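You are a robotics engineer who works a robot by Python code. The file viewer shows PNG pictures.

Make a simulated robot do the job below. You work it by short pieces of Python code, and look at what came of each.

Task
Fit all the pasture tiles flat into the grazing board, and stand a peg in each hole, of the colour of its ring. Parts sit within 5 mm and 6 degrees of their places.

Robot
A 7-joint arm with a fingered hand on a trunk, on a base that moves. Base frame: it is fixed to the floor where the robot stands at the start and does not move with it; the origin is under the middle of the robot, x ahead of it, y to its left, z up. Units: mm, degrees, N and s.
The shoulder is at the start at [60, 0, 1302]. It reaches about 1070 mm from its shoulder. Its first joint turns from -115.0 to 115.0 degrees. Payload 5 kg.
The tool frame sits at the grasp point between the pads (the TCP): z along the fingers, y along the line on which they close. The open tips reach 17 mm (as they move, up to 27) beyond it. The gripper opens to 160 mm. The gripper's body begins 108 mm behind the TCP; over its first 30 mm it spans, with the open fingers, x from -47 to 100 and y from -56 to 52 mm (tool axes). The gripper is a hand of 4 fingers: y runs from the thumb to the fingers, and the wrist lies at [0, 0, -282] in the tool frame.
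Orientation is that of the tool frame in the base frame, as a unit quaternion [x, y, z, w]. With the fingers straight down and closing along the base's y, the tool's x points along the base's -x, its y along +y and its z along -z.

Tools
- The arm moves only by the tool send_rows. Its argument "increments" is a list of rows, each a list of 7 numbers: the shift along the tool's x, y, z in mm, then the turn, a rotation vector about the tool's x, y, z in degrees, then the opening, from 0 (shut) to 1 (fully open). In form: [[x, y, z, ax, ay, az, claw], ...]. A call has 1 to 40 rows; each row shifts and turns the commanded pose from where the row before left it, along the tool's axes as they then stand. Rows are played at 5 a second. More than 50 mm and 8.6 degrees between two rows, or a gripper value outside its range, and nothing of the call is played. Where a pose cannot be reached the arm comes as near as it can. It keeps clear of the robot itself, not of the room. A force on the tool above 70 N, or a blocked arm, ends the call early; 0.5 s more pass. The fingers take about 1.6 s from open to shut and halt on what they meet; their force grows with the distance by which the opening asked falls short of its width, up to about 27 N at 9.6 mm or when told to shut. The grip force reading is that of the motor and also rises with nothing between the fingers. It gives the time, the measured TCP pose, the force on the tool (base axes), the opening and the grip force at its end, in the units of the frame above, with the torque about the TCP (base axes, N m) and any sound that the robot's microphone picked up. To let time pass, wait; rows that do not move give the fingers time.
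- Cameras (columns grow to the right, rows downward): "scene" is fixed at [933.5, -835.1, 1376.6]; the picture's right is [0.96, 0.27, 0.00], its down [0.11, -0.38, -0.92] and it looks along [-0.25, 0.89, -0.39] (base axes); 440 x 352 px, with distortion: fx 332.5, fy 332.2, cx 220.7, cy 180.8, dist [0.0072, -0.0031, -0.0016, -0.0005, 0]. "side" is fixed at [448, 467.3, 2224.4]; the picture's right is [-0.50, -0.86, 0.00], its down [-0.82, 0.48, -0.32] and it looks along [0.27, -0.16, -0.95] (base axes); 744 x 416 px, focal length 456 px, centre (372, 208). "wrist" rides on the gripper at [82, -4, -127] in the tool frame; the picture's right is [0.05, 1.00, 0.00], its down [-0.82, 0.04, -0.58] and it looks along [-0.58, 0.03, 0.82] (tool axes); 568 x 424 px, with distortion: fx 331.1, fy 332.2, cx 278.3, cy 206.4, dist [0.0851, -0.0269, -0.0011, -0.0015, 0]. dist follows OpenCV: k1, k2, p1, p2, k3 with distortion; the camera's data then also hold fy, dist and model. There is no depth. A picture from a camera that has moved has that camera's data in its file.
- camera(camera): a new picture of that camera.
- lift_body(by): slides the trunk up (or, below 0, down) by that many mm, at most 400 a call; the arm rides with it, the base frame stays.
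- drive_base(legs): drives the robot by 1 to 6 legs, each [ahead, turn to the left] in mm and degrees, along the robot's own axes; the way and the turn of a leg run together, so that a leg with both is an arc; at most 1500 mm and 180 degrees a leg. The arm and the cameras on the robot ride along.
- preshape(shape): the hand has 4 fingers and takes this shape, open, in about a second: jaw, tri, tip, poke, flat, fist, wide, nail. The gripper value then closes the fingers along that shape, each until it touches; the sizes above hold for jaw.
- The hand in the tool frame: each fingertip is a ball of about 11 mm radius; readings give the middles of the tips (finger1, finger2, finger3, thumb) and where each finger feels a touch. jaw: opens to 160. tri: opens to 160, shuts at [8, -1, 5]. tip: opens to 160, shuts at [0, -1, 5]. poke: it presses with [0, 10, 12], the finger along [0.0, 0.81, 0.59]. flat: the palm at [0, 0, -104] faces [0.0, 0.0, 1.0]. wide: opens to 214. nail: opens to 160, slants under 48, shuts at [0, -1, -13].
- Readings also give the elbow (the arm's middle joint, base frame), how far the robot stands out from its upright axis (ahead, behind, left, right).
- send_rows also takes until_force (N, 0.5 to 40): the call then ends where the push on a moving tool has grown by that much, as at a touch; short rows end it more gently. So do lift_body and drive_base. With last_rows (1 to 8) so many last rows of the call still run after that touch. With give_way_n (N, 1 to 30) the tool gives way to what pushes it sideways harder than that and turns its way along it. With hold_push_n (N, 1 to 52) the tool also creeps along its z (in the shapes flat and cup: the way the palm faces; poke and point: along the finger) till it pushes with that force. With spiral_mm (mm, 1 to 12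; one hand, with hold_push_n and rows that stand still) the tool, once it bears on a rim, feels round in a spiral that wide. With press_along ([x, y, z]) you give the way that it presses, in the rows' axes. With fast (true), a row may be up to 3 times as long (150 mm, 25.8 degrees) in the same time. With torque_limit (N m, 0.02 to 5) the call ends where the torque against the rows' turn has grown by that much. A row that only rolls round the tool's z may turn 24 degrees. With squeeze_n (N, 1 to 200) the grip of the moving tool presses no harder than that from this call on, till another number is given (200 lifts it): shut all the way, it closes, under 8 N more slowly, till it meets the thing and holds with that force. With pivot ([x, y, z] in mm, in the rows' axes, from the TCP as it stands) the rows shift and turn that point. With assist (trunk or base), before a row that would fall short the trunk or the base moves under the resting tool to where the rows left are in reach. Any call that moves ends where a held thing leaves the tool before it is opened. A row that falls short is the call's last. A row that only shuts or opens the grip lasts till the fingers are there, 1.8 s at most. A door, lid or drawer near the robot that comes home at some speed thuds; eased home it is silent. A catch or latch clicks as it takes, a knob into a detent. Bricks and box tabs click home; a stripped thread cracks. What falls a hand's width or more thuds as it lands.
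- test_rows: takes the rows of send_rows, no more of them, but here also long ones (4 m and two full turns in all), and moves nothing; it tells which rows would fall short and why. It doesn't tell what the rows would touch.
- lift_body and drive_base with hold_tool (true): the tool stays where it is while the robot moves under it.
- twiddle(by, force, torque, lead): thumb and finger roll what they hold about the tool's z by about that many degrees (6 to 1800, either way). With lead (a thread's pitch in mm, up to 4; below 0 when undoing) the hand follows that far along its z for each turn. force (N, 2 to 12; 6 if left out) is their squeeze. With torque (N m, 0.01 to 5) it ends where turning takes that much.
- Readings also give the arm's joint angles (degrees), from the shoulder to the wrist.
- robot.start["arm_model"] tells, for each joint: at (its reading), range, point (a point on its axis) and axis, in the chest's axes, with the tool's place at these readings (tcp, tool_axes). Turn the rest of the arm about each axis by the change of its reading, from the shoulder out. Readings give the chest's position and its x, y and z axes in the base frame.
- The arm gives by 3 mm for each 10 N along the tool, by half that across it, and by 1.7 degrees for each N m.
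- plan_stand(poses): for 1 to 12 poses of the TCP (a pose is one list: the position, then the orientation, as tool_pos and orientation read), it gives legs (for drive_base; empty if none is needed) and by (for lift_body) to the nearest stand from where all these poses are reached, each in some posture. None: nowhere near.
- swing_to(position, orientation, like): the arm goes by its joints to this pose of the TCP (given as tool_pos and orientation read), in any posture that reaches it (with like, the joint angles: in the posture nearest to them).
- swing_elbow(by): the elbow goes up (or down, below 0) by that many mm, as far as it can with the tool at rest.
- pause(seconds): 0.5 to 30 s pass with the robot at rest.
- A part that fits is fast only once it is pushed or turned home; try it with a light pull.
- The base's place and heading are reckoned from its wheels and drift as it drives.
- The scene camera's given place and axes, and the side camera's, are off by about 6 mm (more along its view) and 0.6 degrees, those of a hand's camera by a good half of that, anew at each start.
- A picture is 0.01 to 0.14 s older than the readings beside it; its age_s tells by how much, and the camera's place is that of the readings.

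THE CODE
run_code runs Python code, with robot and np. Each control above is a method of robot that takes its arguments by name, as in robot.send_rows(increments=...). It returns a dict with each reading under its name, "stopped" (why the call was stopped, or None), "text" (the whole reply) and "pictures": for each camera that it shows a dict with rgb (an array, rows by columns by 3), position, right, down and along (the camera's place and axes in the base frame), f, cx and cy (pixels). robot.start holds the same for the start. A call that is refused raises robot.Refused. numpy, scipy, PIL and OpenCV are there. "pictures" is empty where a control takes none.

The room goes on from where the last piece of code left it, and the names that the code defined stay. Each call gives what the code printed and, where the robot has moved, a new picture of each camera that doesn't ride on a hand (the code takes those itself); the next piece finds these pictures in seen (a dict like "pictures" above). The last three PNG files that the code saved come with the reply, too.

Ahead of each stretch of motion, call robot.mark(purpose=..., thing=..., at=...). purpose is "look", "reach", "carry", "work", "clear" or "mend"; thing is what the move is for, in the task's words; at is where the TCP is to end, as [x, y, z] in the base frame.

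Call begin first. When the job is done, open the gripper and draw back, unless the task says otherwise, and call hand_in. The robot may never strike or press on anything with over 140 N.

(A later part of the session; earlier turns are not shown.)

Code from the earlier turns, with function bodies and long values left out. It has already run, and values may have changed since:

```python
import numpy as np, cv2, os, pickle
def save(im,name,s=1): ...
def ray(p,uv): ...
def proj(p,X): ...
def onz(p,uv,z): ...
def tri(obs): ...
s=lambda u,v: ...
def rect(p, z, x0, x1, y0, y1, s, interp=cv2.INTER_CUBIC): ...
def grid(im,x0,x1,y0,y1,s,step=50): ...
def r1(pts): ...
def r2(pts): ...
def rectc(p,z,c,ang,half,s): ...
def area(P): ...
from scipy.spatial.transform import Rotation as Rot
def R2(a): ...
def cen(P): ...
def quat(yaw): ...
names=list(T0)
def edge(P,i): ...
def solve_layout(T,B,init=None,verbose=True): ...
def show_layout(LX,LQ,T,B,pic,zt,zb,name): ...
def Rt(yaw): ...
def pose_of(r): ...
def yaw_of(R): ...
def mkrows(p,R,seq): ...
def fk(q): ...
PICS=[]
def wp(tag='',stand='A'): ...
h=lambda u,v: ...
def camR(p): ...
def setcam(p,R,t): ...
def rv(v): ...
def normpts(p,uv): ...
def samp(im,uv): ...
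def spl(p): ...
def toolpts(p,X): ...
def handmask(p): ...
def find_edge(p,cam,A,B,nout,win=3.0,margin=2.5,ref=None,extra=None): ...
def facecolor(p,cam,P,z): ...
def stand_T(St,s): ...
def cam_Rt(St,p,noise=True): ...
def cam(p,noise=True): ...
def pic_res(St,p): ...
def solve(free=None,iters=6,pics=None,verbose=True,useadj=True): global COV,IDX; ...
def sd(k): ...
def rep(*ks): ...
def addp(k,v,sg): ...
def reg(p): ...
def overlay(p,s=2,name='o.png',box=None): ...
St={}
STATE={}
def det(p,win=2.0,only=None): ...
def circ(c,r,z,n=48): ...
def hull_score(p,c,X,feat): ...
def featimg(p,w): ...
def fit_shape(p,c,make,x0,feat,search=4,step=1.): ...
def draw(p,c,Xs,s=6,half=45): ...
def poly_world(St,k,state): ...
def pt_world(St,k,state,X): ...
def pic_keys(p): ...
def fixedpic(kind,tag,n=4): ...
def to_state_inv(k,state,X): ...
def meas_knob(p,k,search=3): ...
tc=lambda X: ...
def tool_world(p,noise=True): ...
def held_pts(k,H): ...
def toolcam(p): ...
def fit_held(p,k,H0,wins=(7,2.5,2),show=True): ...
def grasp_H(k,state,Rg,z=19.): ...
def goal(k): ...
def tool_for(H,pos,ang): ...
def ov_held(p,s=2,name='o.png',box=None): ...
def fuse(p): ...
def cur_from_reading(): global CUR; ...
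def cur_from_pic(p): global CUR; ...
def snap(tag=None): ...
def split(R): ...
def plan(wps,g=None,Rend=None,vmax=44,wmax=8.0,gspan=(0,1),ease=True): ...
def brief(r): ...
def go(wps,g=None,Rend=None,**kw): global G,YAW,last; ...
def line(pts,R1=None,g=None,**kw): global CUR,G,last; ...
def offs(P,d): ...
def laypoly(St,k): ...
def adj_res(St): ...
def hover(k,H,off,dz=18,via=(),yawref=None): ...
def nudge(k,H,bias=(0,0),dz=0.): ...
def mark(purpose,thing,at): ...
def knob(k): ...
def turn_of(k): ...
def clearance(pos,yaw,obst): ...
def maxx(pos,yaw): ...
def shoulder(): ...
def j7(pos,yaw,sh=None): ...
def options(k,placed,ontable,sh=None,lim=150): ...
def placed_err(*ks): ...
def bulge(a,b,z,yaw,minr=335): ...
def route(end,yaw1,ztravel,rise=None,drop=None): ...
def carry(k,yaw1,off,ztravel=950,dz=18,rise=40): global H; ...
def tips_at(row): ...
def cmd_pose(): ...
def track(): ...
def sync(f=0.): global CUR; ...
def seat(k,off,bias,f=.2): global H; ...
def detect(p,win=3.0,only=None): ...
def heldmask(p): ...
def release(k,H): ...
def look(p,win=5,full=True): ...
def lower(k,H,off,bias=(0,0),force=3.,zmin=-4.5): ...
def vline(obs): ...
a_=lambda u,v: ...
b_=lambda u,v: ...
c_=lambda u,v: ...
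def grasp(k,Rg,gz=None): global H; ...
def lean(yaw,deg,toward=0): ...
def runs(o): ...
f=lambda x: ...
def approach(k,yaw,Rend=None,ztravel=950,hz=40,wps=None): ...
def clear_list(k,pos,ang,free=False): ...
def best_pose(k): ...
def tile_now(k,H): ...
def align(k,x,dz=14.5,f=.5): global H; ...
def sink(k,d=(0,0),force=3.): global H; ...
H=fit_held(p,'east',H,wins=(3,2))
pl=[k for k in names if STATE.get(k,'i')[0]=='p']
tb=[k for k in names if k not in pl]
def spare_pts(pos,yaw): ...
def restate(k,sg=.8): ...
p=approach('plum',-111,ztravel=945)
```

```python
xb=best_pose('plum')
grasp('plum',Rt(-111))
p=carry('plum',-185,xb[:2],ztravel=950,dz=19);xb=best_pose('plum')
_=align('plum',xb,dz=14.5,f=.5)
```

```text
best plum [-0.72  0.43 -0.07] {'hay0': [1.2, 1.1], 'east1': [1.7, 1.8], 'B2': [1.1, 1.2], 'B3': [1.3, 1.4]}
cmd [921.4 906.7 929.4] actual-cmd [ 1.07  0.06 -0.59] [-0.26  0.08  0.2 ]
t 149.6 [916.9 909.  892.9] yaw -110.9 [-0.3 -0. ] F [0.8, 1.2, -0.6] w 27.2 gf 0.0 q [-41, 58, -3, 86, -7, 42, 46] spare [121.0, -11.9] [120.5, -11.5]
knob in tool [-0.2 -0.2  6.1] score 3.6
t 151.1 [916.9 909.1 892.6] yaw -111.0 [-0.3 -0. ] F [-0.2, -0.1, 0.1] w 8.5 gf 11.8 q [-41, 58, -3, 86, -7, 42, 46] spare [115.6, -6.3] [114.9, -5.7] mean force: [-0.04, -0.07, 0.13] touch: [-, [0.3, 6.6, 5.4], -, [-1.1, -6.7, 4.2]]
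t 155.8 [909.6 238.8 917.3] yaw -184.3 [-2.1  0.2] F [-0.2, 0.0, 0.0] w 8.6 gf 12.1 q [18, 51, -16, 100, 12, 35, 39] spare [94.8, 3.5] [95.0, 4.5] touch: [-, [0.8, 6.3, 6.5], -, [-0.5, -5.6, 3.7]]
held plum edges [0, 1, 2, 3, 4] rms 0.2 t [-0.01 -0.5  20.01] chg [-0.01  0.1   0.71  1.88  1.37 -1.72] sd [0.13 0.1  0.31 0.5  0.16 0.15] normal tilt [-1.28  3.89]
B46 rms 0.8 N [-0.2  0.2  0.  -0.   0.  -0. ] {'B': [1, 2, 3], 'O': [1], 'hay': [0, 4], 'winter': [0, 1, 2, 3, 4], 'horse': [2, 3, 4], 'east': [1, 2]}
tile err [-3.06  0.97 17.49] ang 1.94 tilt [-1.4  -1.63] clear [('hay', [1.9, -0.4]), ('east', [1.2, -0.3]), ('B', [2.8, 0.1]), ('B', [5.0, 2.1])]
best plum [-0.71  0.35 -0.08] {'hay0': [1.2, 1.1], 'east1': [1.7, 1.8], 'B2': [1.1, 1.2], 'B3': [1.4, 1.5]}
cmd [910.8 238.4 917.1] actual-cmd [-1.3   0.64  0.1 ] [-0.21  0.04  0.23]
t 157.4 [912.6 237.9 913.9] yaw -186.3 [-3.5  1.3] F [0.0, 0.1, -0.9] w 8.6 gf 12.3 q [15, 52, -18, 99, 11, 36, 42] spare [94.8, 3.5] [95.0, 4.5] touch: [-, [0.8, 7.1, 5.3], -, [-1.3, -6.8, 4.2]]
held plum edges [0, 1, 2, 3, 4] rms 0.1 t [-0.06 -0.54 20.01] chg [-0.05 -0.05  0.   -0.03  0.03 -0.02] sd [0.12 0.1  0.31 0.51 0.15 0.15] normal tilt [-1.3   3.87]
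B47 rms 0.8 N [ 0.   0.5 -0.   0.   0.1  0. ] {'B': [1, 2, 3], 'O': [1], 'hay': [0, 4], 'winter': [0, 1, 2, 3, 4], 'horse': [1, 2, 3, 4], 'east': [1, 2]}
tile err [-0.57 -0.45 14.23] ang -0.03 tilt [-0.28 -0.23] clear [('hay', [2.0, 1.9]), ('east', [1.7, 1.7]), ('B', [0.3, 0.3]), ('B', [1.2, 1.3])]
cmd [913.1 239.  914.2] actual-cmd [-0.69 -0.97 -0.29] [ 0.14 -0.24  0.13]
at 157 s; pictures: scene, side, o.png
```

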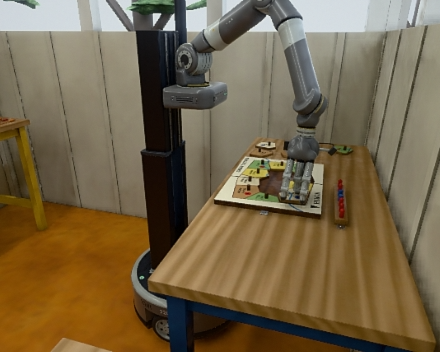

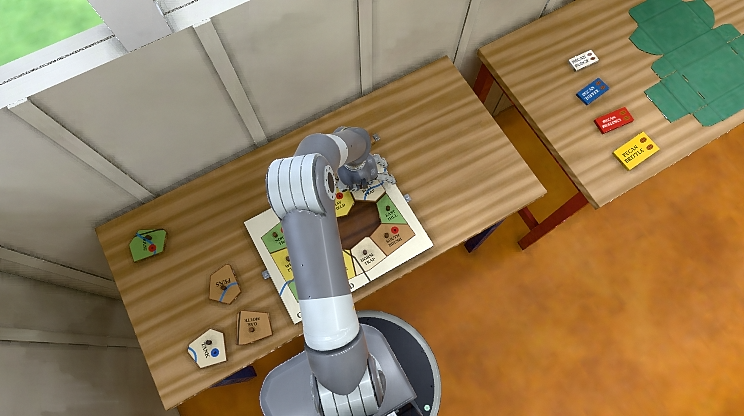

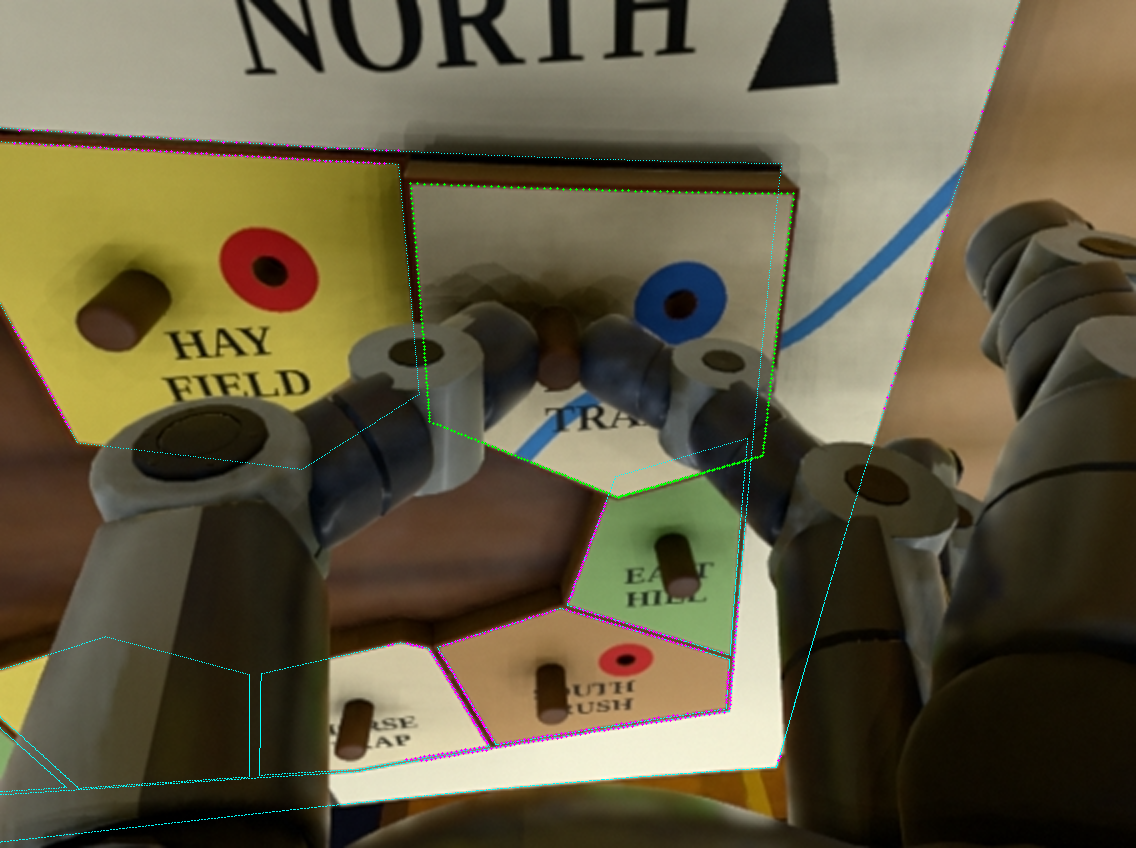

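```python
e=sink('plum',(-.1,.5))
```

```text
t 160.1 [912.6 239.7 899.7] yaw -186.2 [-3.5  1.5] F [0.3, -0.7, 1.3] w 8.5 gf 11.8 q [15, 54, -17, 99, 12, 34, 43] spare [94.8, 3.5] [95.0, 4.5] touch: [-, [0.1, 6.6, 5.6], -, [-0.1, -5.9, 4.2]] stopped in row 11: the force on the tool changed by as much as was asked; the commanded pose now lies on the row's line, as far along as the tool got
held plum edges [0, 1, 2, 3, 4] rms 0.2 t [-0.31 -0.66 19.94] chg [-0.25 -0.12 -0.07 -0.32 -0.45 -0.2 ] sd [0.13 0.1  0.31 0.52 0.15 0.15] normal tilt [-0.84  3.56]
B48 rms 0.4 N [ 0.  -0.1 -0.8  0.  -0.1 -0. ] {'B': [1, 2, 3], 'O': [1], 'hay': [0, 1, 4], 'winter': [1, 2, 3], 'horse': [1, 2, 3], 'east': [1, 2, 3]}
tile err [-0.98  0.58 -0.27] ang 0.15 tilt [0.17 0.07] clear [('hay', [1.2, 0.9]), ('east', [1.7, 1.6]), ('B', [1.4, 1.2]), ('B', [1.8, 1.6])]
cmd [912.6 239.6 899.1] actual-cmd [-0.42 -0.62  0.23] [ 0.09 -0.28  0.13]
at 160 s; pictures: scene, side, o.png
```

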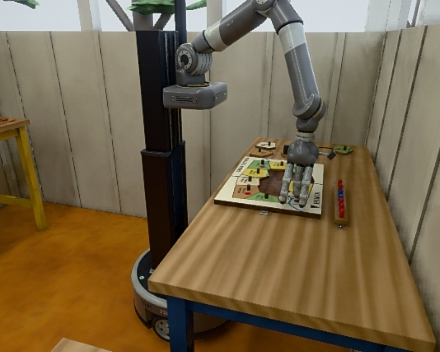

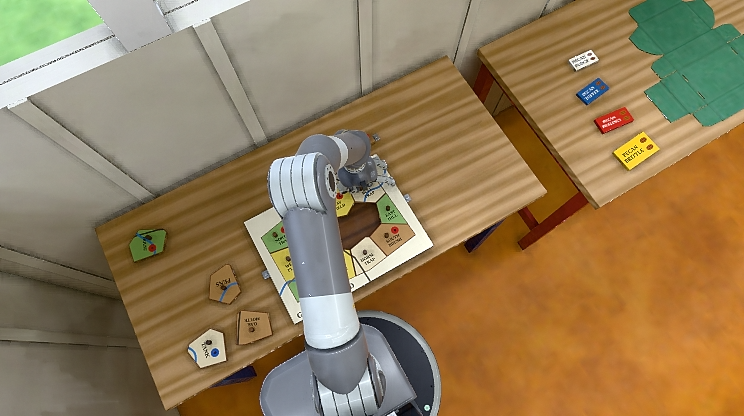

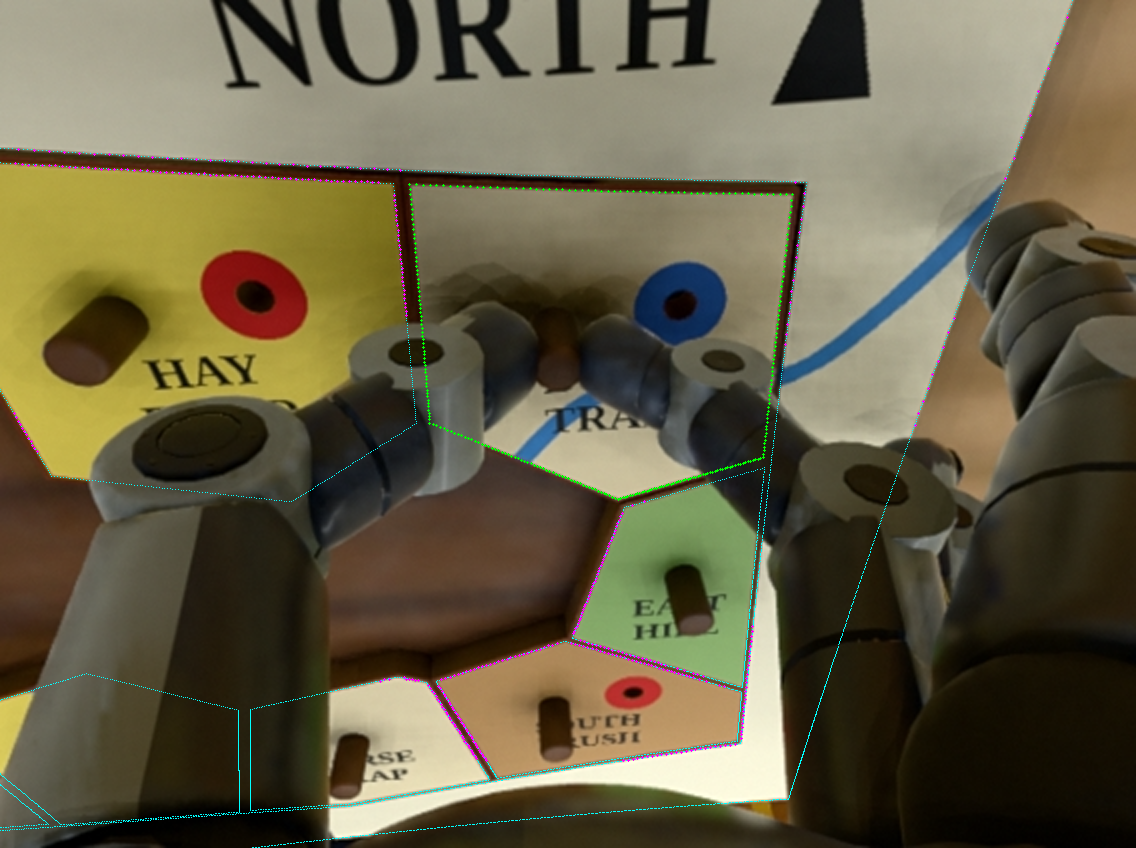

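```python
nudge('plum',H,(.6,-.6),0.1)
p=snap();H=fit_held(p,'plum',H,wins=(3,2));look(p,3);tile_now('plum',H)
p=release('plum',H)
pl=[k for k in names if STATE.get(k,'i')[0]=='p'];tb=[k for k in names if k not in pl];placed_err(*pl)
for k in ['pens','spring','oak','tank']:
    o=options(k,pl,tb);print(k,runs([x for x in o if min(x[2:4])>=10 and not x[4]]),'| >=4:',runs([x for x in o if min(x[2:4])>=4]));pl.append(k);tb.remove(k);best_pose(k)
```

```text
t 160.6 [913.3 238.6 900.2] yaw -186.2 [-3.5  1.3] F [-0.4, 0.4, 1.3] w 8.5 gf 11.7 q [15, 54, -17, 98, 12, 35, 43] spare [94.8, 3.5] [95.0, 4.5] touch: [-, [-0.4, 6.7, 5.4], -, [-1.2, -6.0, 3.7]]
held plum edges [0, 1, 2, 3, 4] rms 0.2 t [-0.29 -0.65 20.01] chg [ 0.01  0.01  0.06  0.01 -0.    0.12] sd [0.12 0.1  0.3  0.51 0.15 0.15] normal tilt [-0.84  3.56]
B49 rms 0.5 N [-0.5  0.5 -0.7 -0.  -0.  -0. ] {'B': [1, 2, 3], 'O': [1], 'hay': [0, 1, 4], 'winter': [0, 1, 2, 3], 'horse': [1, 2, 3], 'east': [1, 2, 3]}
tile err [-0.36  0.39 -0.23] ang 0.03 tilt [0.17 0.05] clear [('hay', [1.2, 1.1]), ('east', [2.1, 2.1]), ('B', [1.2, 1.1]), ('B', [1.1, 1.1])]
t 162.3 [914.7 237.9 905.2] yaw -186.2 [-3.6  1.3] F [0.2, 0.3, -0.3] w 31.0 gf 0.1 q [15, 54, -18, 99, 12, 35, 42] spare [122.6, -12.8] [124.3, -14.4]
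B50 rms 0.5 N [-0.1 -0.5 -0.2  0.  -0.  -0. ] {'B': [1, 2, 3], 'O': [1], 'hay': [0, 1, 4], 'winter': [0, 1, 2, 3, 4], 'horse': [1, 2, 3], 'east': [0, 1, 2, 3], 'plum': [0, 1, 2, 3, 4]}
plum off its place [0.31 0.1  0.08] sd [0.29 0.31 0.16]
hay off its place [-0.85  0.38 -0.04] sd [0.25 0.27 0.16]
winter off its place [ 0.4  -0.28  0.15] sd [0.22 0.23 0.14]
pecan off its place [-0.72  0.17  0.05] sd [0.21 0.21 0.12]
horse off its place [ 0.04 -0.71  0.1 ] sd [0.21 0.24 0.09]
north off its place [ 0.4   0.66 -0.18] sd [0.24 0.26 0.13]
west off its place [ 0.18  0.72 -0.03] sd [0.28 0.26 0.14]
creek off its place [0.65 0.67 0.07] sd [0.25 0.28 0.12]
east off its place [-0.99 -0.28  0.05] sd [0.23 0.27 0.15]
plum off its place [0.31 0.1  0.08] sd [0.29 0.31 0.16]
pens [[-85, -85, -169], [-30, -20, -169], [5, 20, -169], [55, 55, -169], [-210, -165, 191]] | >=4: [[-90, -85, -169], [-50, -50, -169], [-35, -15, -169], [0, 20, -169], [50, 60, -169], [-210, -165, 191]]
best pens [ 0.08 -0.5  -0.04] {'hay0': [1.0, 1.0], 'winter1': [1.0, 1.1], 'horse2': [1.2, 1.2], 'east3': [1.3, 1.5], 'plum4': [1.2, 1.2]}
spring [[-180, -150, 107]] | >=4: [[-210, -210, 107], [-180, -150, 107]]
best spring [-0.48  0.71  0.11] {'hay0': [1.1, 0.9], 'pecan1': [1.3, 1.2], 'horse2': [1.1, 1.1]}
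oak [[-85, -85, -158], [15, 20, -158], [45, 50, -158], [75, 95, -158]] | >=4: [[-90, -85, -158], [-55, -55, -158], [15, 20, -158], [45, 50, -158], [70, 95, -158], [-195, -195, 202], [-165, -160, 202]]
best oak [-0.73  0.38 -0.04] {'hay0': [1.3, 1.3], 'north1': [1.5, 1.3], 'B2': [1.3, 1.4], 'B3': [1.5, 1.5]}
tank [[-175, -175, 94], [-135, -135, 94], [-85, -75, 94]] | >=4: [[-175, -170, 94], [-140, -135, 94], [-105, -105, 94], [-95, -70, 94]]
best tank [ 0.36 -0.37  0.02] {'pecan0': [2.2, 2.2], 'north1': [2.1, 2.0], 'west2': [2.5, 2.4], 'creek3': [1.6, 1.7]}
at 162 s; pictures: scene, side
```

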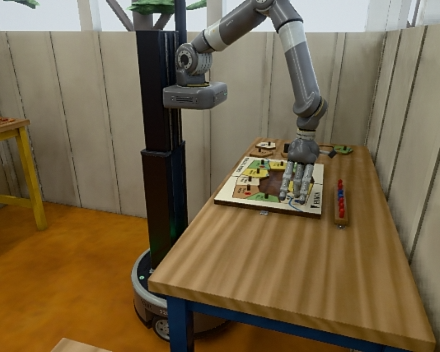

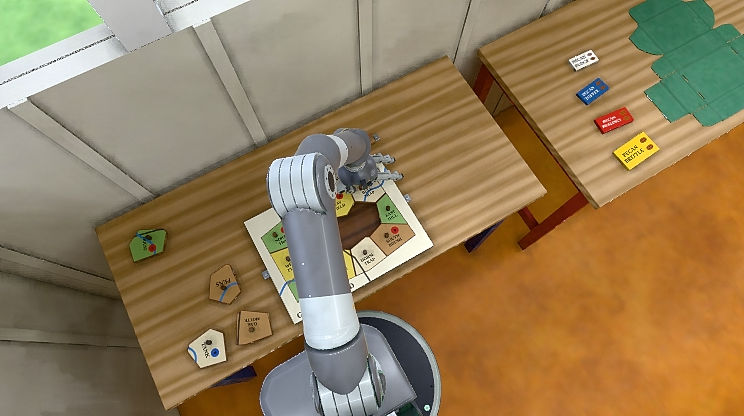

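```python
p=approach('pens',-186,ztravel=945)
```

```text
t 165.6 [851.3 740.4 930.1] yaw -186.2 [-0.2  0.4] F [0.6, 0.3, 0.4] w 46.1 gf 0.1 q [-43, 43, -18, 117, 24, 28, 90] spare [125.1, -14.4] [124.7, -15.6]
B51 rms 1.0 N [ 0.   0.1 -0.3 -0.   0.1 -0. ] {'B': [5], 'O': [3], 'west': [3], 'pens': [0, 1, 2, 3, 4, 5], 'tank': [1, 2, 3], 'oak': [0, 1, 2, 3, 4, 5]}
pens knob [845.94 741.51] moved [-2.64  1.06] score 3.8
at 166 s; pictures: scene, side, o.png
```

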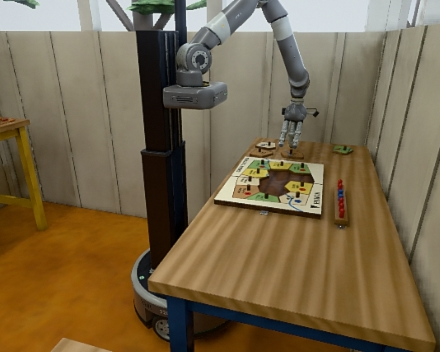

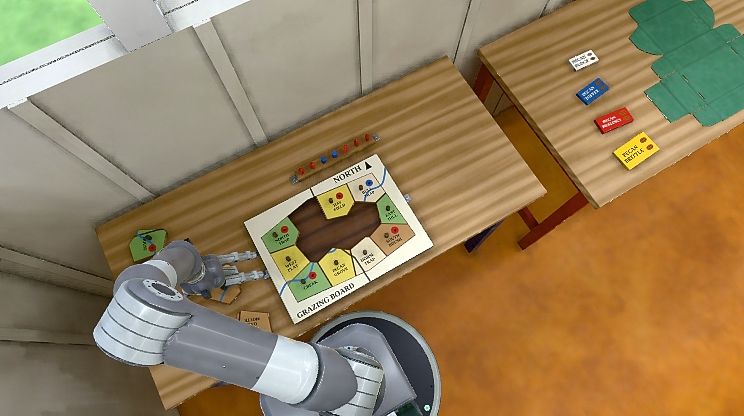

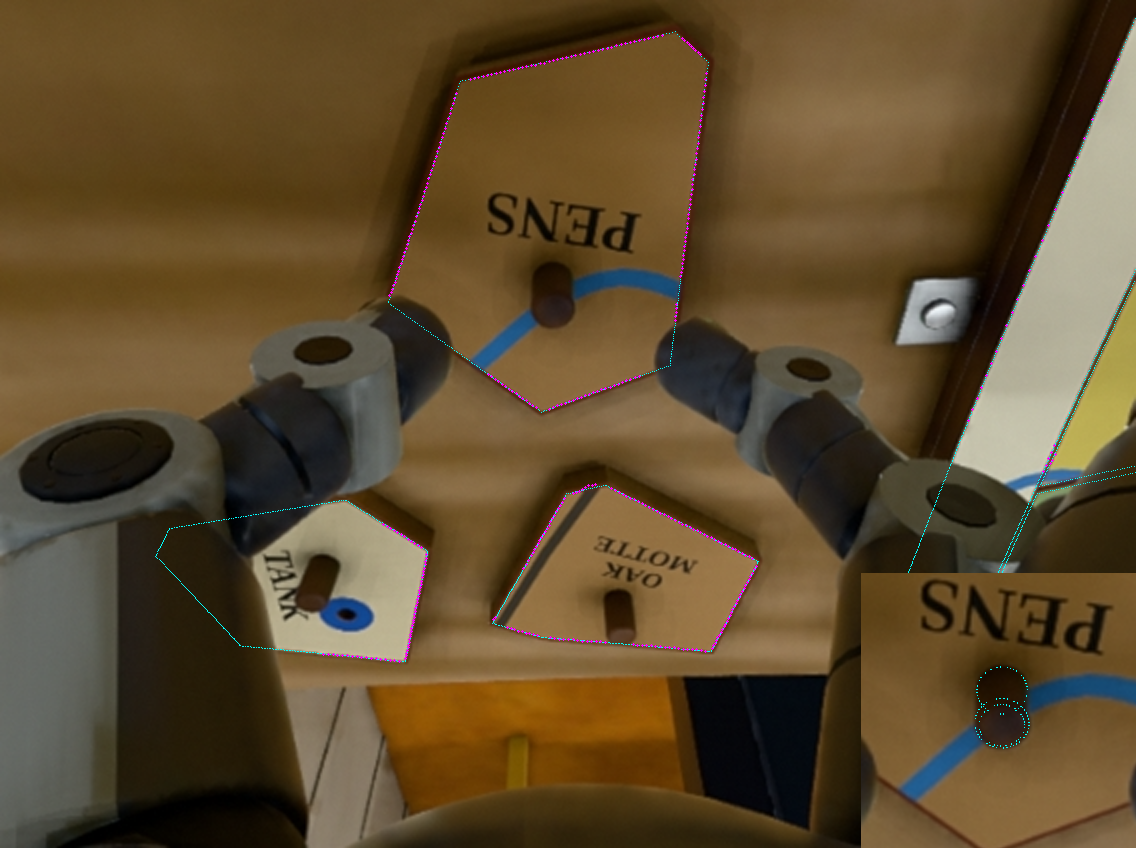

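```python
def resid(p,th=1.5): 
    r=pic_res(St,p).reshape(-1,2);print('big',[(e['k'],e['i'],np.round(x,1).tolist()) for e,x in zip(p['obs'],r) if np.abs(x).max()>th])
resid(p)
xb=best_pose('pens')
grasp('pens',Rt(-186))
p=carry('pens',5,xb[:2],ztravel=950,dz=19);xb=best_pose('pens');resid(p)
_=align('pens',xb,dz=14.5,f=.5)
```

```text
big [('oak', 0, [0.5, -5.7])]
best pens [ 0.07 -0.53 -0.03] {'hay0': [1.0, 1.0], 'winter1': [1.1, 1.2], 'horse2': [1.2, 1.2], 'east3': [1.3, 1.5], 'plum4': [1.2, 1.2]}
cmd [851.9 741.3 930.7] actual-cmd [-1.05 -0.95 -0.79] [-0.23  0.18 -0.02]
t 167.3 [845.7 740.2 892. ] yaw -185.9 [-0.  0.] F [-0.5, 0.5, -0.2] w 25.2 gf 0.1 q [-41, 48, -14, 117, 28, 22, 89] spare [121.1, -12.7] [122.4, -12.8]
knob in tool [ 0.8 -0.5  4.6] score 2.6
t 168.6 [845.8 740.2 891.9] yaw -185.8 [-0.  0.] F [-0.4, -0.4, -0.4] w 10.1 gf 11.7 q [-41, 48, -14, 117, 28, 22, 89] spare [121.1, -12.2] [117.5, -8.2] mean force: [0.08, -0.09, 0.17] touch: [-, [-0.3, 5.7, 6.3], -, [0.2, -7.6, 4.3]]
t 174.5 [833.4 273.3 916.1] yaw 4.9 [1.8 0.2] F [-0.3, 0.0, 0.0] w 10.0 gf 12.5 q [57, 49, 28, 114, -52, 34, -102] spare [94.4, 3.9] [95.0, 3.6] touch: [-, [0.4, 6.0, 6.6], -, [0.2, -7.3, 3.8]]
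held pens edges [0, 1, 2, 3, 4, 5] rms 0.1 t [ 0.28 -1.29 19.78] chg [ 0.28 -0.69  0.48  0.1  -0.92  0.57] sd [0.05 0.07 0.22 0.7  0.24 0.12] normal tilt [0.9 2.1]
B52 rms 0.4 N [ 1.  -0.6 -0.7  0.1  0.1  0.1] {'B': [1, 2], 'O': [0, 1], 'hay': [0, 1], 'winter': [2, 3], 'pecan': [3], 'horse': [1, 2], 'east': [0, 1, 2, 3], 'plum': [0, 1, 3, 4]}
tile err [-0.14 -0.56 17.11] ang -0.60 tilt [-0.81  0.04] clear [('hay', [1.0, 1.5]), ('winter', [0.8, 1.5]), ('horse', [0.9, 1.1]), ('east', [1.0, 1.8]), ('plum', [1.1, 1.8])]
best pens [ 0.06 -0.55 -0.02] {'hay0': [1.1, 1.1], 'winter1': [1.1, 1.2], 'horse2': [1.2, 1.2], 'east3': [1.3, 1.5], 'plum4': [1.3, 1.3]}
big []
cmd [834.8 273.1 917.7] actual-cmd [-0.21  0.25 -1.1 ] [-0.12  0.14 -0.05]
t 175.4 [834.3 272.5 913.7] yaw 5.5 [2.2 0.8] F [-0.6, 1.3, -0.7] w 10.0 gf 11.8 q [57, 50, 29, 113, -52, 35, -103] spare [94.4, 3.9] [95.0, 3.6] touch: [-, [0.3, 5.9, 5.8], -, [0.3, -7.0, 3.9]]
held pens edges [0, 1, 2, 3, 4, 5] rms 0.2 t [ 0.22 -1.36 19.76] chg [-0.06 -0.07 -0.02 -0.18 -0.1  -0.01] sd [0.05 0.07 0.22 0.72 0.24 0.12] normal tilt [1.   1.92]
B53 rms 0.4 N [-0.4  0.3 -0.  -0.   0.   0. ] {'B': [1, 2], 'O': [0, 1], 'hay': [0, 1], 'winter': [2, 3], 'pecan': [3], 'horse': [1, 2], 'east': [0, 1, 2, 3], 'plum': [0, 1, 3, 4]}
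tile err [-0.43 -0.93 14.76] ang -0.15 tilt [-0.32 -0.43] clear [('hay', [1.7, 1.8]), ('winter', [0.5, 0.8]), ('horse', [1.0, 1.0]), ('east', [0.7, 1.1]), ('plum', [1.4, 1.6])]
cmd [835.2 273.1 914.7] actual-cmd [-0.79 -0.09 -0.45] [ 0.18 -0.17 -0.18]
at 175 s; pictures: scene, side, o.png
```

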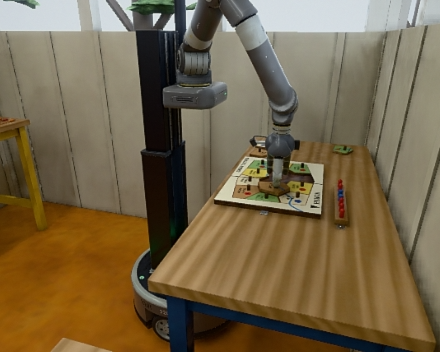

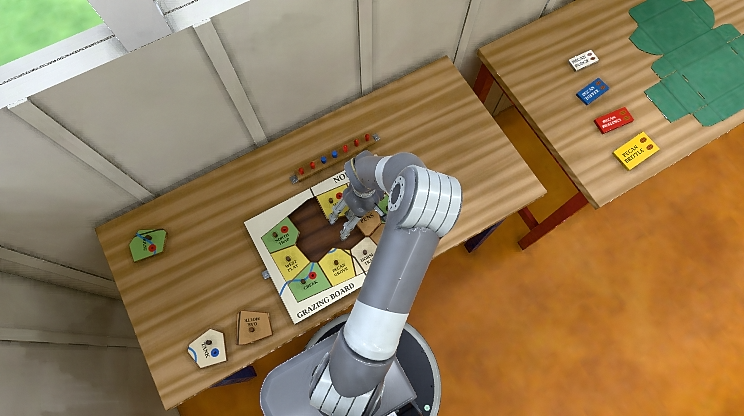

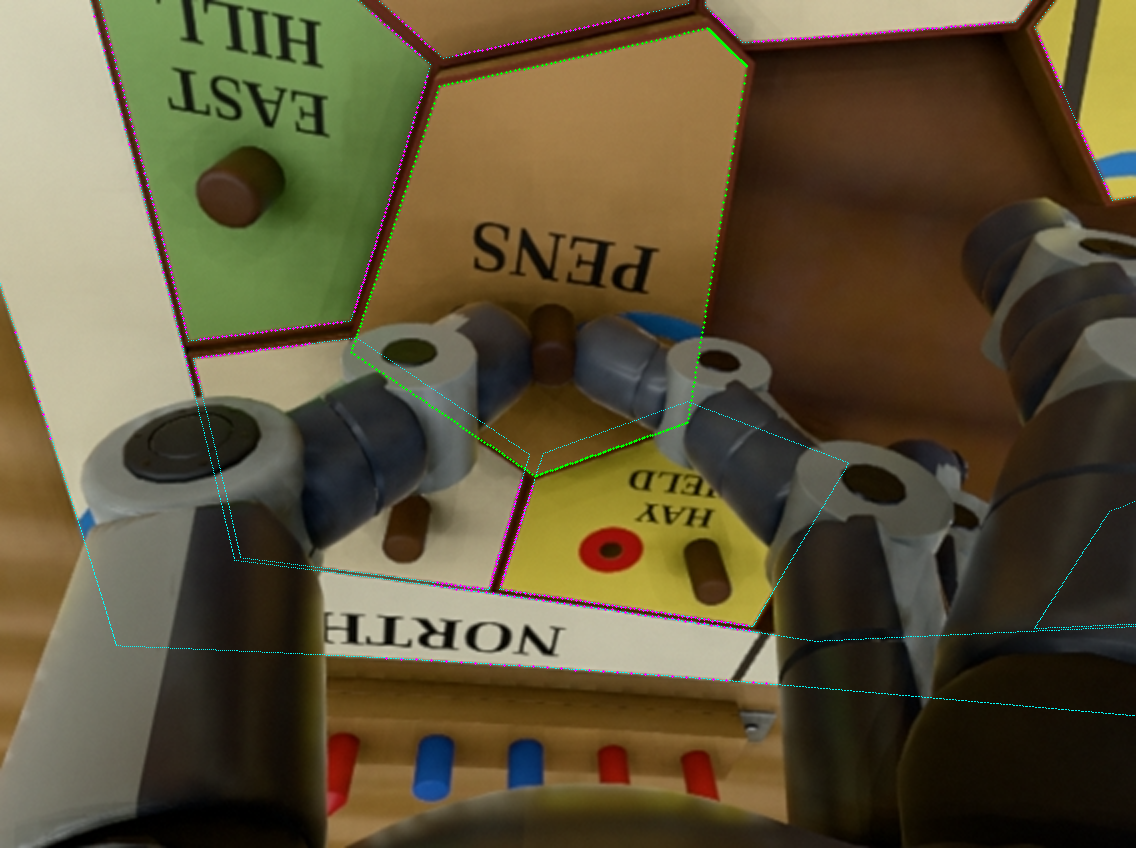

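```python
for q in PICS:
    if q['tag']=='B51': q['obs']=[e for e in q['obs'] if (e['k'],e['i'])!=('oak',0)]
e=sink('pens',(.2,.3))
```

```text
t 178.3 [835.4 272.2 899.2] yaw 5.5 [2.2 0.8] F [-0.4, -0.4, 1.4] w 10.2 gf 11.7 q [56, 52, 27, 113, -53, 33, -102] spare [94.4, 3.9] [95.0, 3.6] touch: [-, [0.3, 5.8, 4.4], -, [-0.3, -7.4, 4.3]] stopped in row 12: the force on the tool changed by as much as was asked; the commanded pose now lies on the row's line, as far along as the tool got
held pens edges [0, 1, 2, 3, 4, 5] rms 0.3 t [ 0.43 -1.5  19.46] chg [ 0.21 -0.13 -0.3   0.77  0.56  0.06] sd [0.05 0.07 0.22 0.63 0.23 0.12] normal tilt [0.44 2.69]
B54 rms 0.3 N [-0.2  0.4 -0.  -0.   0.  -0. ] {'B': [1, 2], 'O': [0], 'hay': [0, 1, 2], 'winter': [2, 3], 'pecan': [3], 'horse': [1, 2], 'east': [0, 1, 2, 3], 'plum': [1, 2, 3, 4]}
tile err [-0.01 -1.37  0.08] ang -0.21 tilt [0.14 0.44] clear [('hay', [1.5, 1.7]), ('winter', [0.8, 1.1]), ('horse', [1.5, 1.6]), ('east', [0.4, 0.9]), ('plum', [0.8, 1.1])]
cmd [835.1 273.3 898.1] actual-cmd [-0.09 -0.54  1.19] [ 0.14 -0.19 -0.21]
at 178 s; pictures: scene, side, o.png
```

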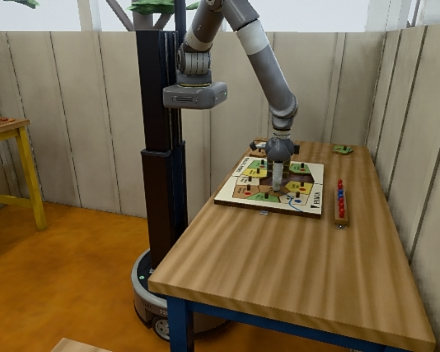

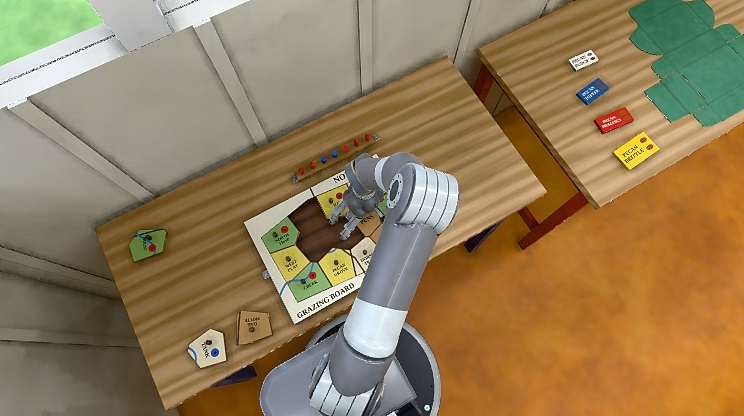

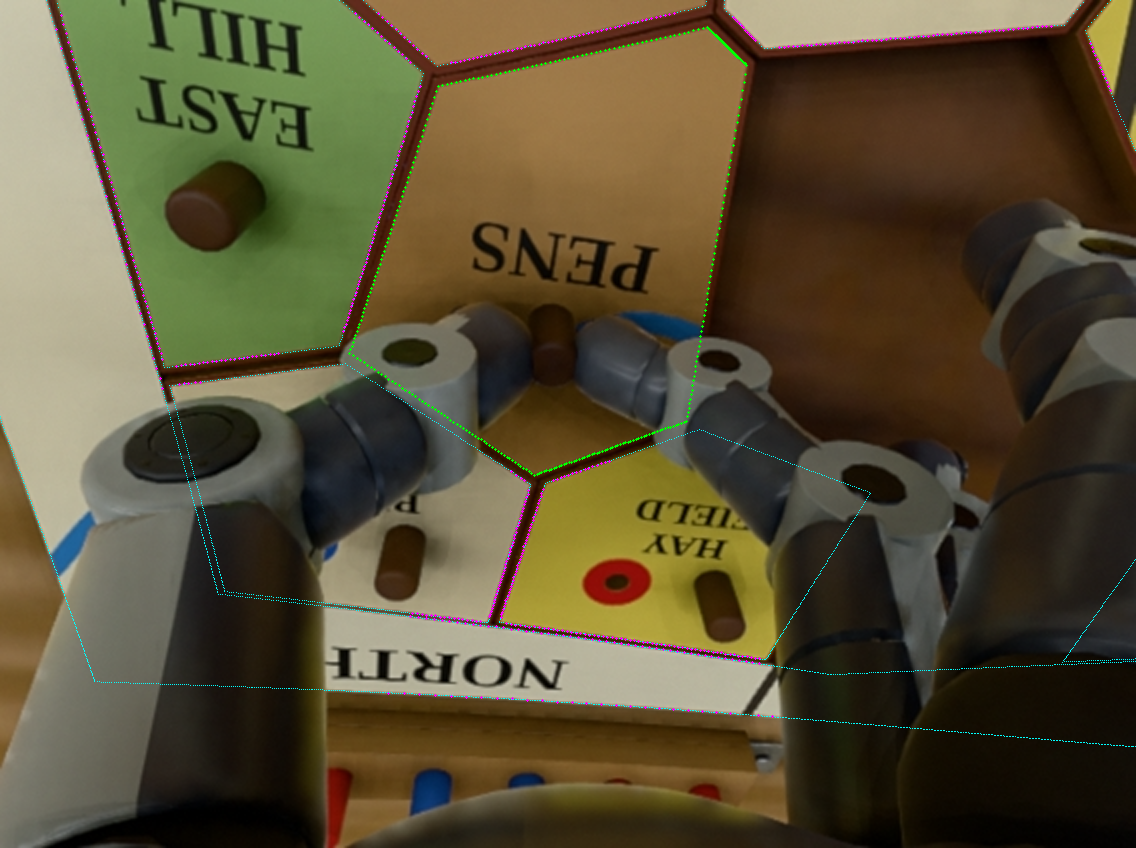

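```python
src20=r'''
_plan=plan if '_plan' not in globals() else _plan
HAND=np.array([[-42,137,-12],[42,137,-12],[103,20,-125],[103,-25,-125],[-68,20,-150],[-68,-20,-150],[-50,-58,-130],[50,-58,-130],[20,-98,-55],[-20,-98,-55]])
def plan(*a,**k):
    rows,y=_plan(*a,**k);t,R=CUR;mx=0
    for r in rows:
        t=t+R.apply(r[:3]);R=R*Rot.from_rotvec(r[3:6],degrees=True);mx=max(mx,(R.apply(HAND)+t)[:,0].max())
    if mx>1214: raise RuntimeError('near wall %.0f'%mx)
    return rows,y
'''
exec(src20)
p=release('pens',H)
p=approach('spring',-170,ztravel=950);resid(p)
```

```text
t 180.0 [835.1 274.4 904.4] yaw 5.5 [2.2 0.8] F [0.4, 0.6, 0.2] w 30.5 gf 0.1 q [56, 51, 28, 113, -53, 34, -102] spare [124.3, -13.5] [123.5, -13.6]
B55 rms 0.3 N [-0.1 -0.7 -0.3 -0.   0.  -0. ] {'B': [1, 2], 'O': [0], 'hay': [0, 1, 2, 4], 'winter': [2, 3], 'pecan': [3], 'horse': [1, 2], 'east': [0, 1, 2, 3], 'plum': [2, 3, 4], 'pens': [0, 1, 2, 3, 4, 5]}
pens off its place [-0.2  -0.66 -0.15] sd [0.27 0.26 0.13]
t 185.8 [1100.4  873.5  927.6] yaw -169.8 [0.1 0.4] F [0.0, 0.6, 0.0] w 46.2 gf 0.0 q [-32, 76, -11, 44, -8, 73, 82] spare [122.8, -13.4] [125.1, -15.1]
B56 rms 0.4 N [-0.2 -0.   0.2  0.   0.   0. ] {'spring': [0, 1, 2, 3, 4, 5]}
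spring knob [1099.98  874.32] moved [-2.39  0.73] score 3.8
   ring [1068.65  880.25] moved [-2.53  1.78] score 6.1
big []
at 186 s; pictures: scene, side, o.png
```

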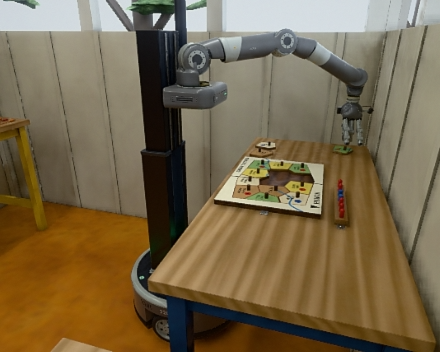

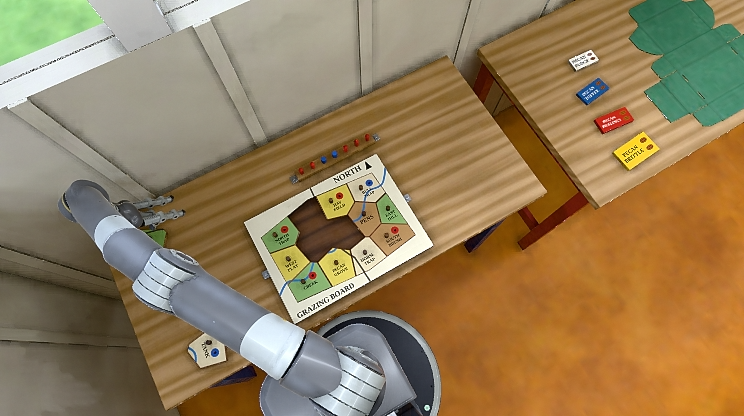

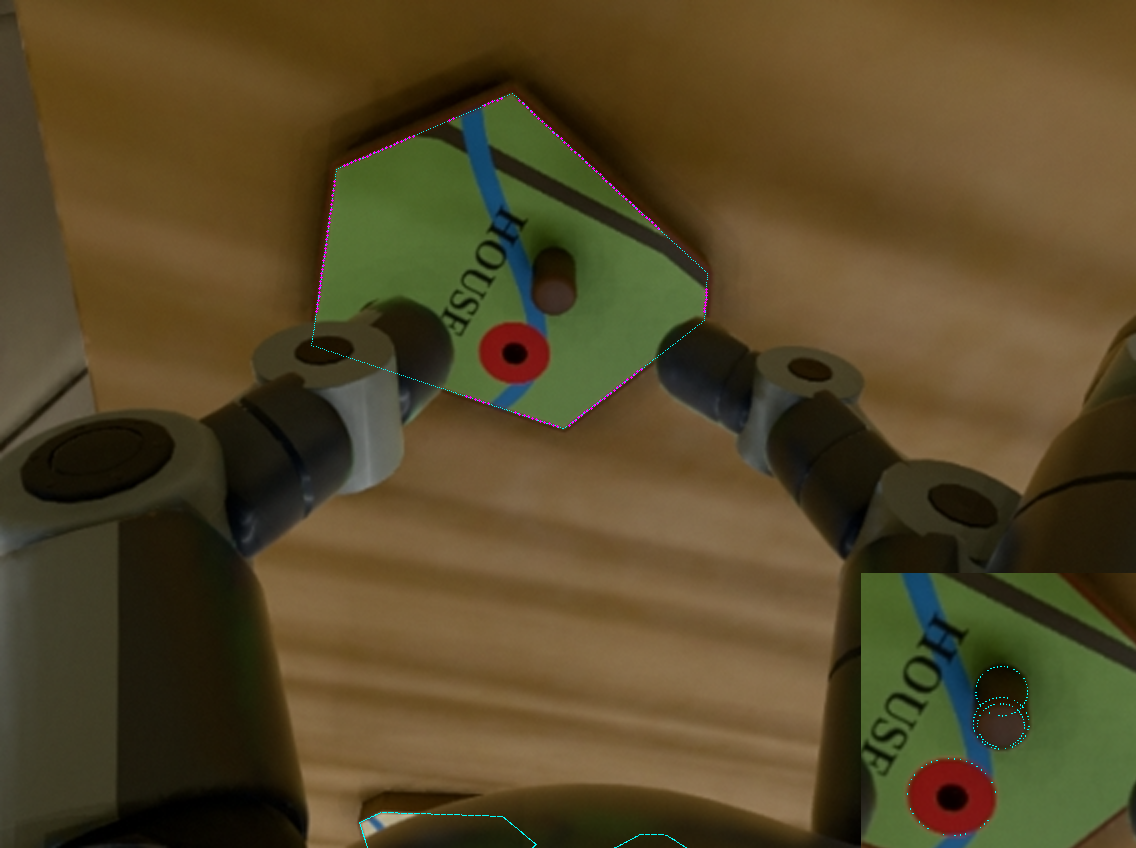

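```python
xb=best_pose('spring')
grasp('spring',Rt(-170))
p=carry('spring',-63,xb[:2],ztravel=950,dz=19);xb=best_pose('spring');resid(p)
_=align('spring',xb,dz=14.5,f=.5)
```

```text
best spring [-0.49  0.6   0.11] {'hay0': [1.3, 1.0], 'pecan1': [1.3, 1.4], 'horse2': [1.2, 1.2], 'pens3': [2.7, 2.3]}
cmd [1100.6  873.9  928.1] actual-cmd [-1.04 -0.51 -0.79] [ 0.15  0.16 -0.08]
t 188.1 [1100.7  873.7  891.8] yaw -169.8 [ 0.1 -0.2] F [0.3, -0.7, 0.2] w 25.5 gf 0.0 q [-32, 79, -11, 42, -7, 70, 84] spare [124.7, -14.2] [124.0, -14.1]
knob in tool [-0.6 -1.7  5.5] score 3.4
t 189.6 [1100.9  874.1  891.7] yaw -169.8 [ 0.1 -0.2] F [0.7, -1.1, 0.1] w 7.0 gf 11.9 q [-32, 79, -11, 42, -7, 70, 84] spare [112.1, -4.9] [112.7, -4.7] mean force: [0.12, 0.19, -0.07] touch: [-, [0.1, 6.0, 6.2], -, [-0.7, -6.2, 4.0]]
t 193.5 [824.4 371.  917.8] yaw -63.5 [ 0.9 -1.9] F [-0.3, -0.1, -1.4] w 7.1 gf 12.0 q [35, 41, 13, 126, -34, 16, -28] spare [95.4, 5.4] [94.9, 3.5] touch: [-, [0.2, 5.3, 6.6], -, [0.3, -5.8, 3.5]]
held spring edges [0, 2, 3, 4, 5] rms 0.2 t [-0.04 -0.37 19.38] chg [-0.04  0.23  0.08 -0.61  1.05  0.33] sd [0.12 0.1  0.39 0.31 0.34 0.16] normal tilt [-1.06  1.38]
B57 rms 1.3 N [ 0.6 -0.5  0.5 -0.2 -0.  -0.1] {'B': [1, 2], 'O': [0, 1], 'hay': [0, 1, 2], 'winter': [1], 'pecan': [2, 3, 4], 'horse': [0, 3], 'north': [3, 4], 'east': [0, 3], 'plum': [0, 1, 2, 3, 4], 'pens': [3, 4, 5]}
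tile err [ 0.33  0.67 19.37] ang -0.62 tilt [-0.23 -1.07] clear [('hay', [0.2, 0.8]), ('pecan', [1.4, 2.1]), ('horse', [1.4, 2.1]), ('pens', [2.4, 3.1])]
best spring [-0.49  0.59  0.11] {'hay0': [1.3, 1.1], 'pecan1': [1.3, 1.4], 'horse2': [1.2, 1.2], 'pens3': [2.8, 2.4]}
big [('winter', 1, [-8.3, 0.8])]
cmd [825.6 370.2 918.4] actual-cmd [ 0.05 -0.26 -0.02] [-0.11 -0.09 -0.33]
t 194.2 [824.8 370.3 914.5] yaw -63.0 [-0.  -1.6] F [-0.2, -0.3, 0.0] w 7.1 gf 12.1 q [32, 42, 11, 126, -34, 15, -26] spare [95.4, 5.4] [94.9, 3.5] touch: [-, [0.3, 6.2, 6.2], -, [0.0, -5.8, 4.1]]
held spring edges [0, 2, 3, 4, 5] rms 0.2 t [-0.05 -0.38 19.35] chg [-0.01 -0.01 -0.03  0.03 -0.04 -0.01] sd [0.12 0.1  0.39 0.31 0.34 0.16] normal tilt [-1.02  1.42]
B58 rms 1.2 N [ 0.1 -0.2  0.2 -0.1 -0.1  0. ] {'B': [1, 2], 'O': [0, 1], 'hay': [0, 1, 2], 'winter': [1], 'pecan': [2, 3, 4], 'horse': [0, 3], 'north': [3, 4], 'east': [0, 3], 'plum': [0, 1, 2, 3, 4], 'pens': [3, 4, 5]}
tile err [-0.75 -0.27 15.41] ang -0.01 tilt [ 0.02 -0.12] clear [('hay', [1.3, 1.2]), ('pecan', [1.6, 1.8]), ('horse', [0.7, 0.8]), ('pens', [1.9, 1.7])]
cmd [824.9 370.4 913.3] actual-cmd [-0.26 -1.06  1.1 ] [ 0.11 -0.03 -0.31]
at 194 s; pictures: scene, side, o.png
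```

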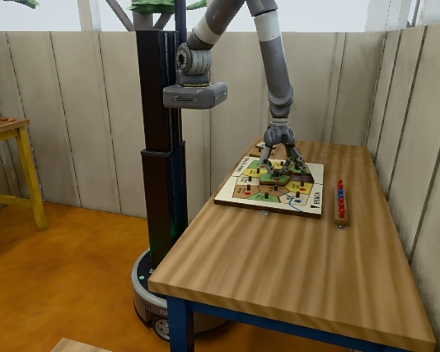

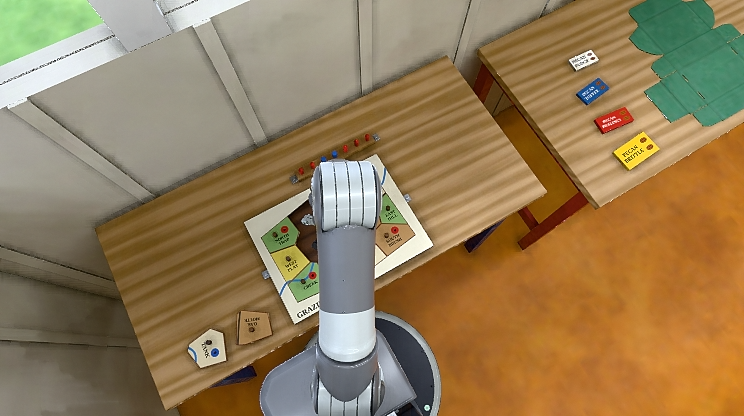

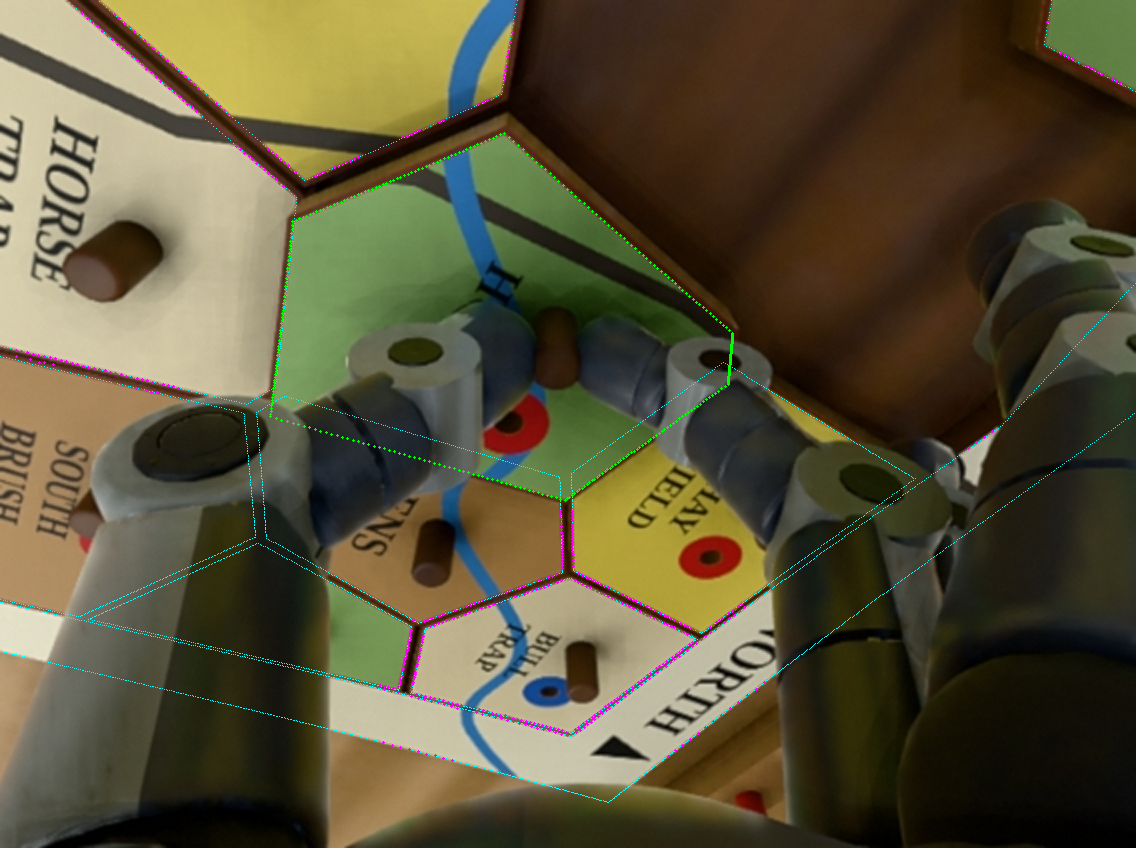

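```python
def prune(p,th=4.):
    if p.get('obs'):
        r=pic_res(St,p).reshape(-1,2);p['obs']=[e for e,x in zip(p['obs'],r) if np.abs(x).max()<th]
for q in PICS[-3:]: prune(q)
solve(verbose=False);cur_from_pic(PICS[-1]);tile_now('spring',H)
e=sink('spring',(.2,0.))
```

```text
tile err [-0.75 -0.27 15.42] ang -0.01 tilt [ 0.03 -0.12] clear [('hay', [1.3, 1.2]), ('pecan', [1.6, 1.8]), ('horse', [0.7, 0.8]), ('pens', [1.9, 1.7])]
t 196.9 [824.5 369.6 898.5] yaw -62.5 [-0.  -1.6] F [0.4, 0.7, 0.6] w 7.2 gf 12.4 q [31, 44, 10, 125, -35, 14, -25] spare [95.4, 5.4] [94.9, 3.5] touch: [-, [0.7, 5.3, 6.2], -, [-0.7, -5.4, 3.4]] stopped in row 11: the force on the tool changed by as much as was asked; the commanded pose now lies on the row's line, as far along as the tool got
held spring edges [0, 2, 3, 4, 5] rms 0.2 t [-0.12 -0.32 19.17] chg [-0.07  0.05 -0.18 -0.12 -0.2  -0.04] sd [0.12 0.1  0.39 0.32 0.34 0.16] normal tilt [-0.82  1.29]
B59 rms 1.6 N [ 0.1 -0.4 -0.   0.  -0.1 -0. ] {'B': [1, 2], 'O': [0], 'hay': [0, 1, 2], 'winter': [1], 'pecan': [2, 3, 4], 'horse': [0, 1, 3], 'north': [3, 4], 'east': [2, 3], 'plum': [0, 1, 2, 3, 4], 'pens': [2, 3, 4, 5]}
tile err [-0.51 -0.26 -0.05] ang 0.48 tilt [-0.14 -0.01] clear [('hay', [1.2, 0.6]), ('pecan', [2.1, 1.9]), ('horse', [1.4, 1.0]), ('pens', [2.1, 1.2])]
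cmd [825.1 370.  898.4] actual-cmd [-0.33 -0.69  0.4 ] [0.13 0.01 0.15]
at 197 s; pictures: scene, side, o.png
```

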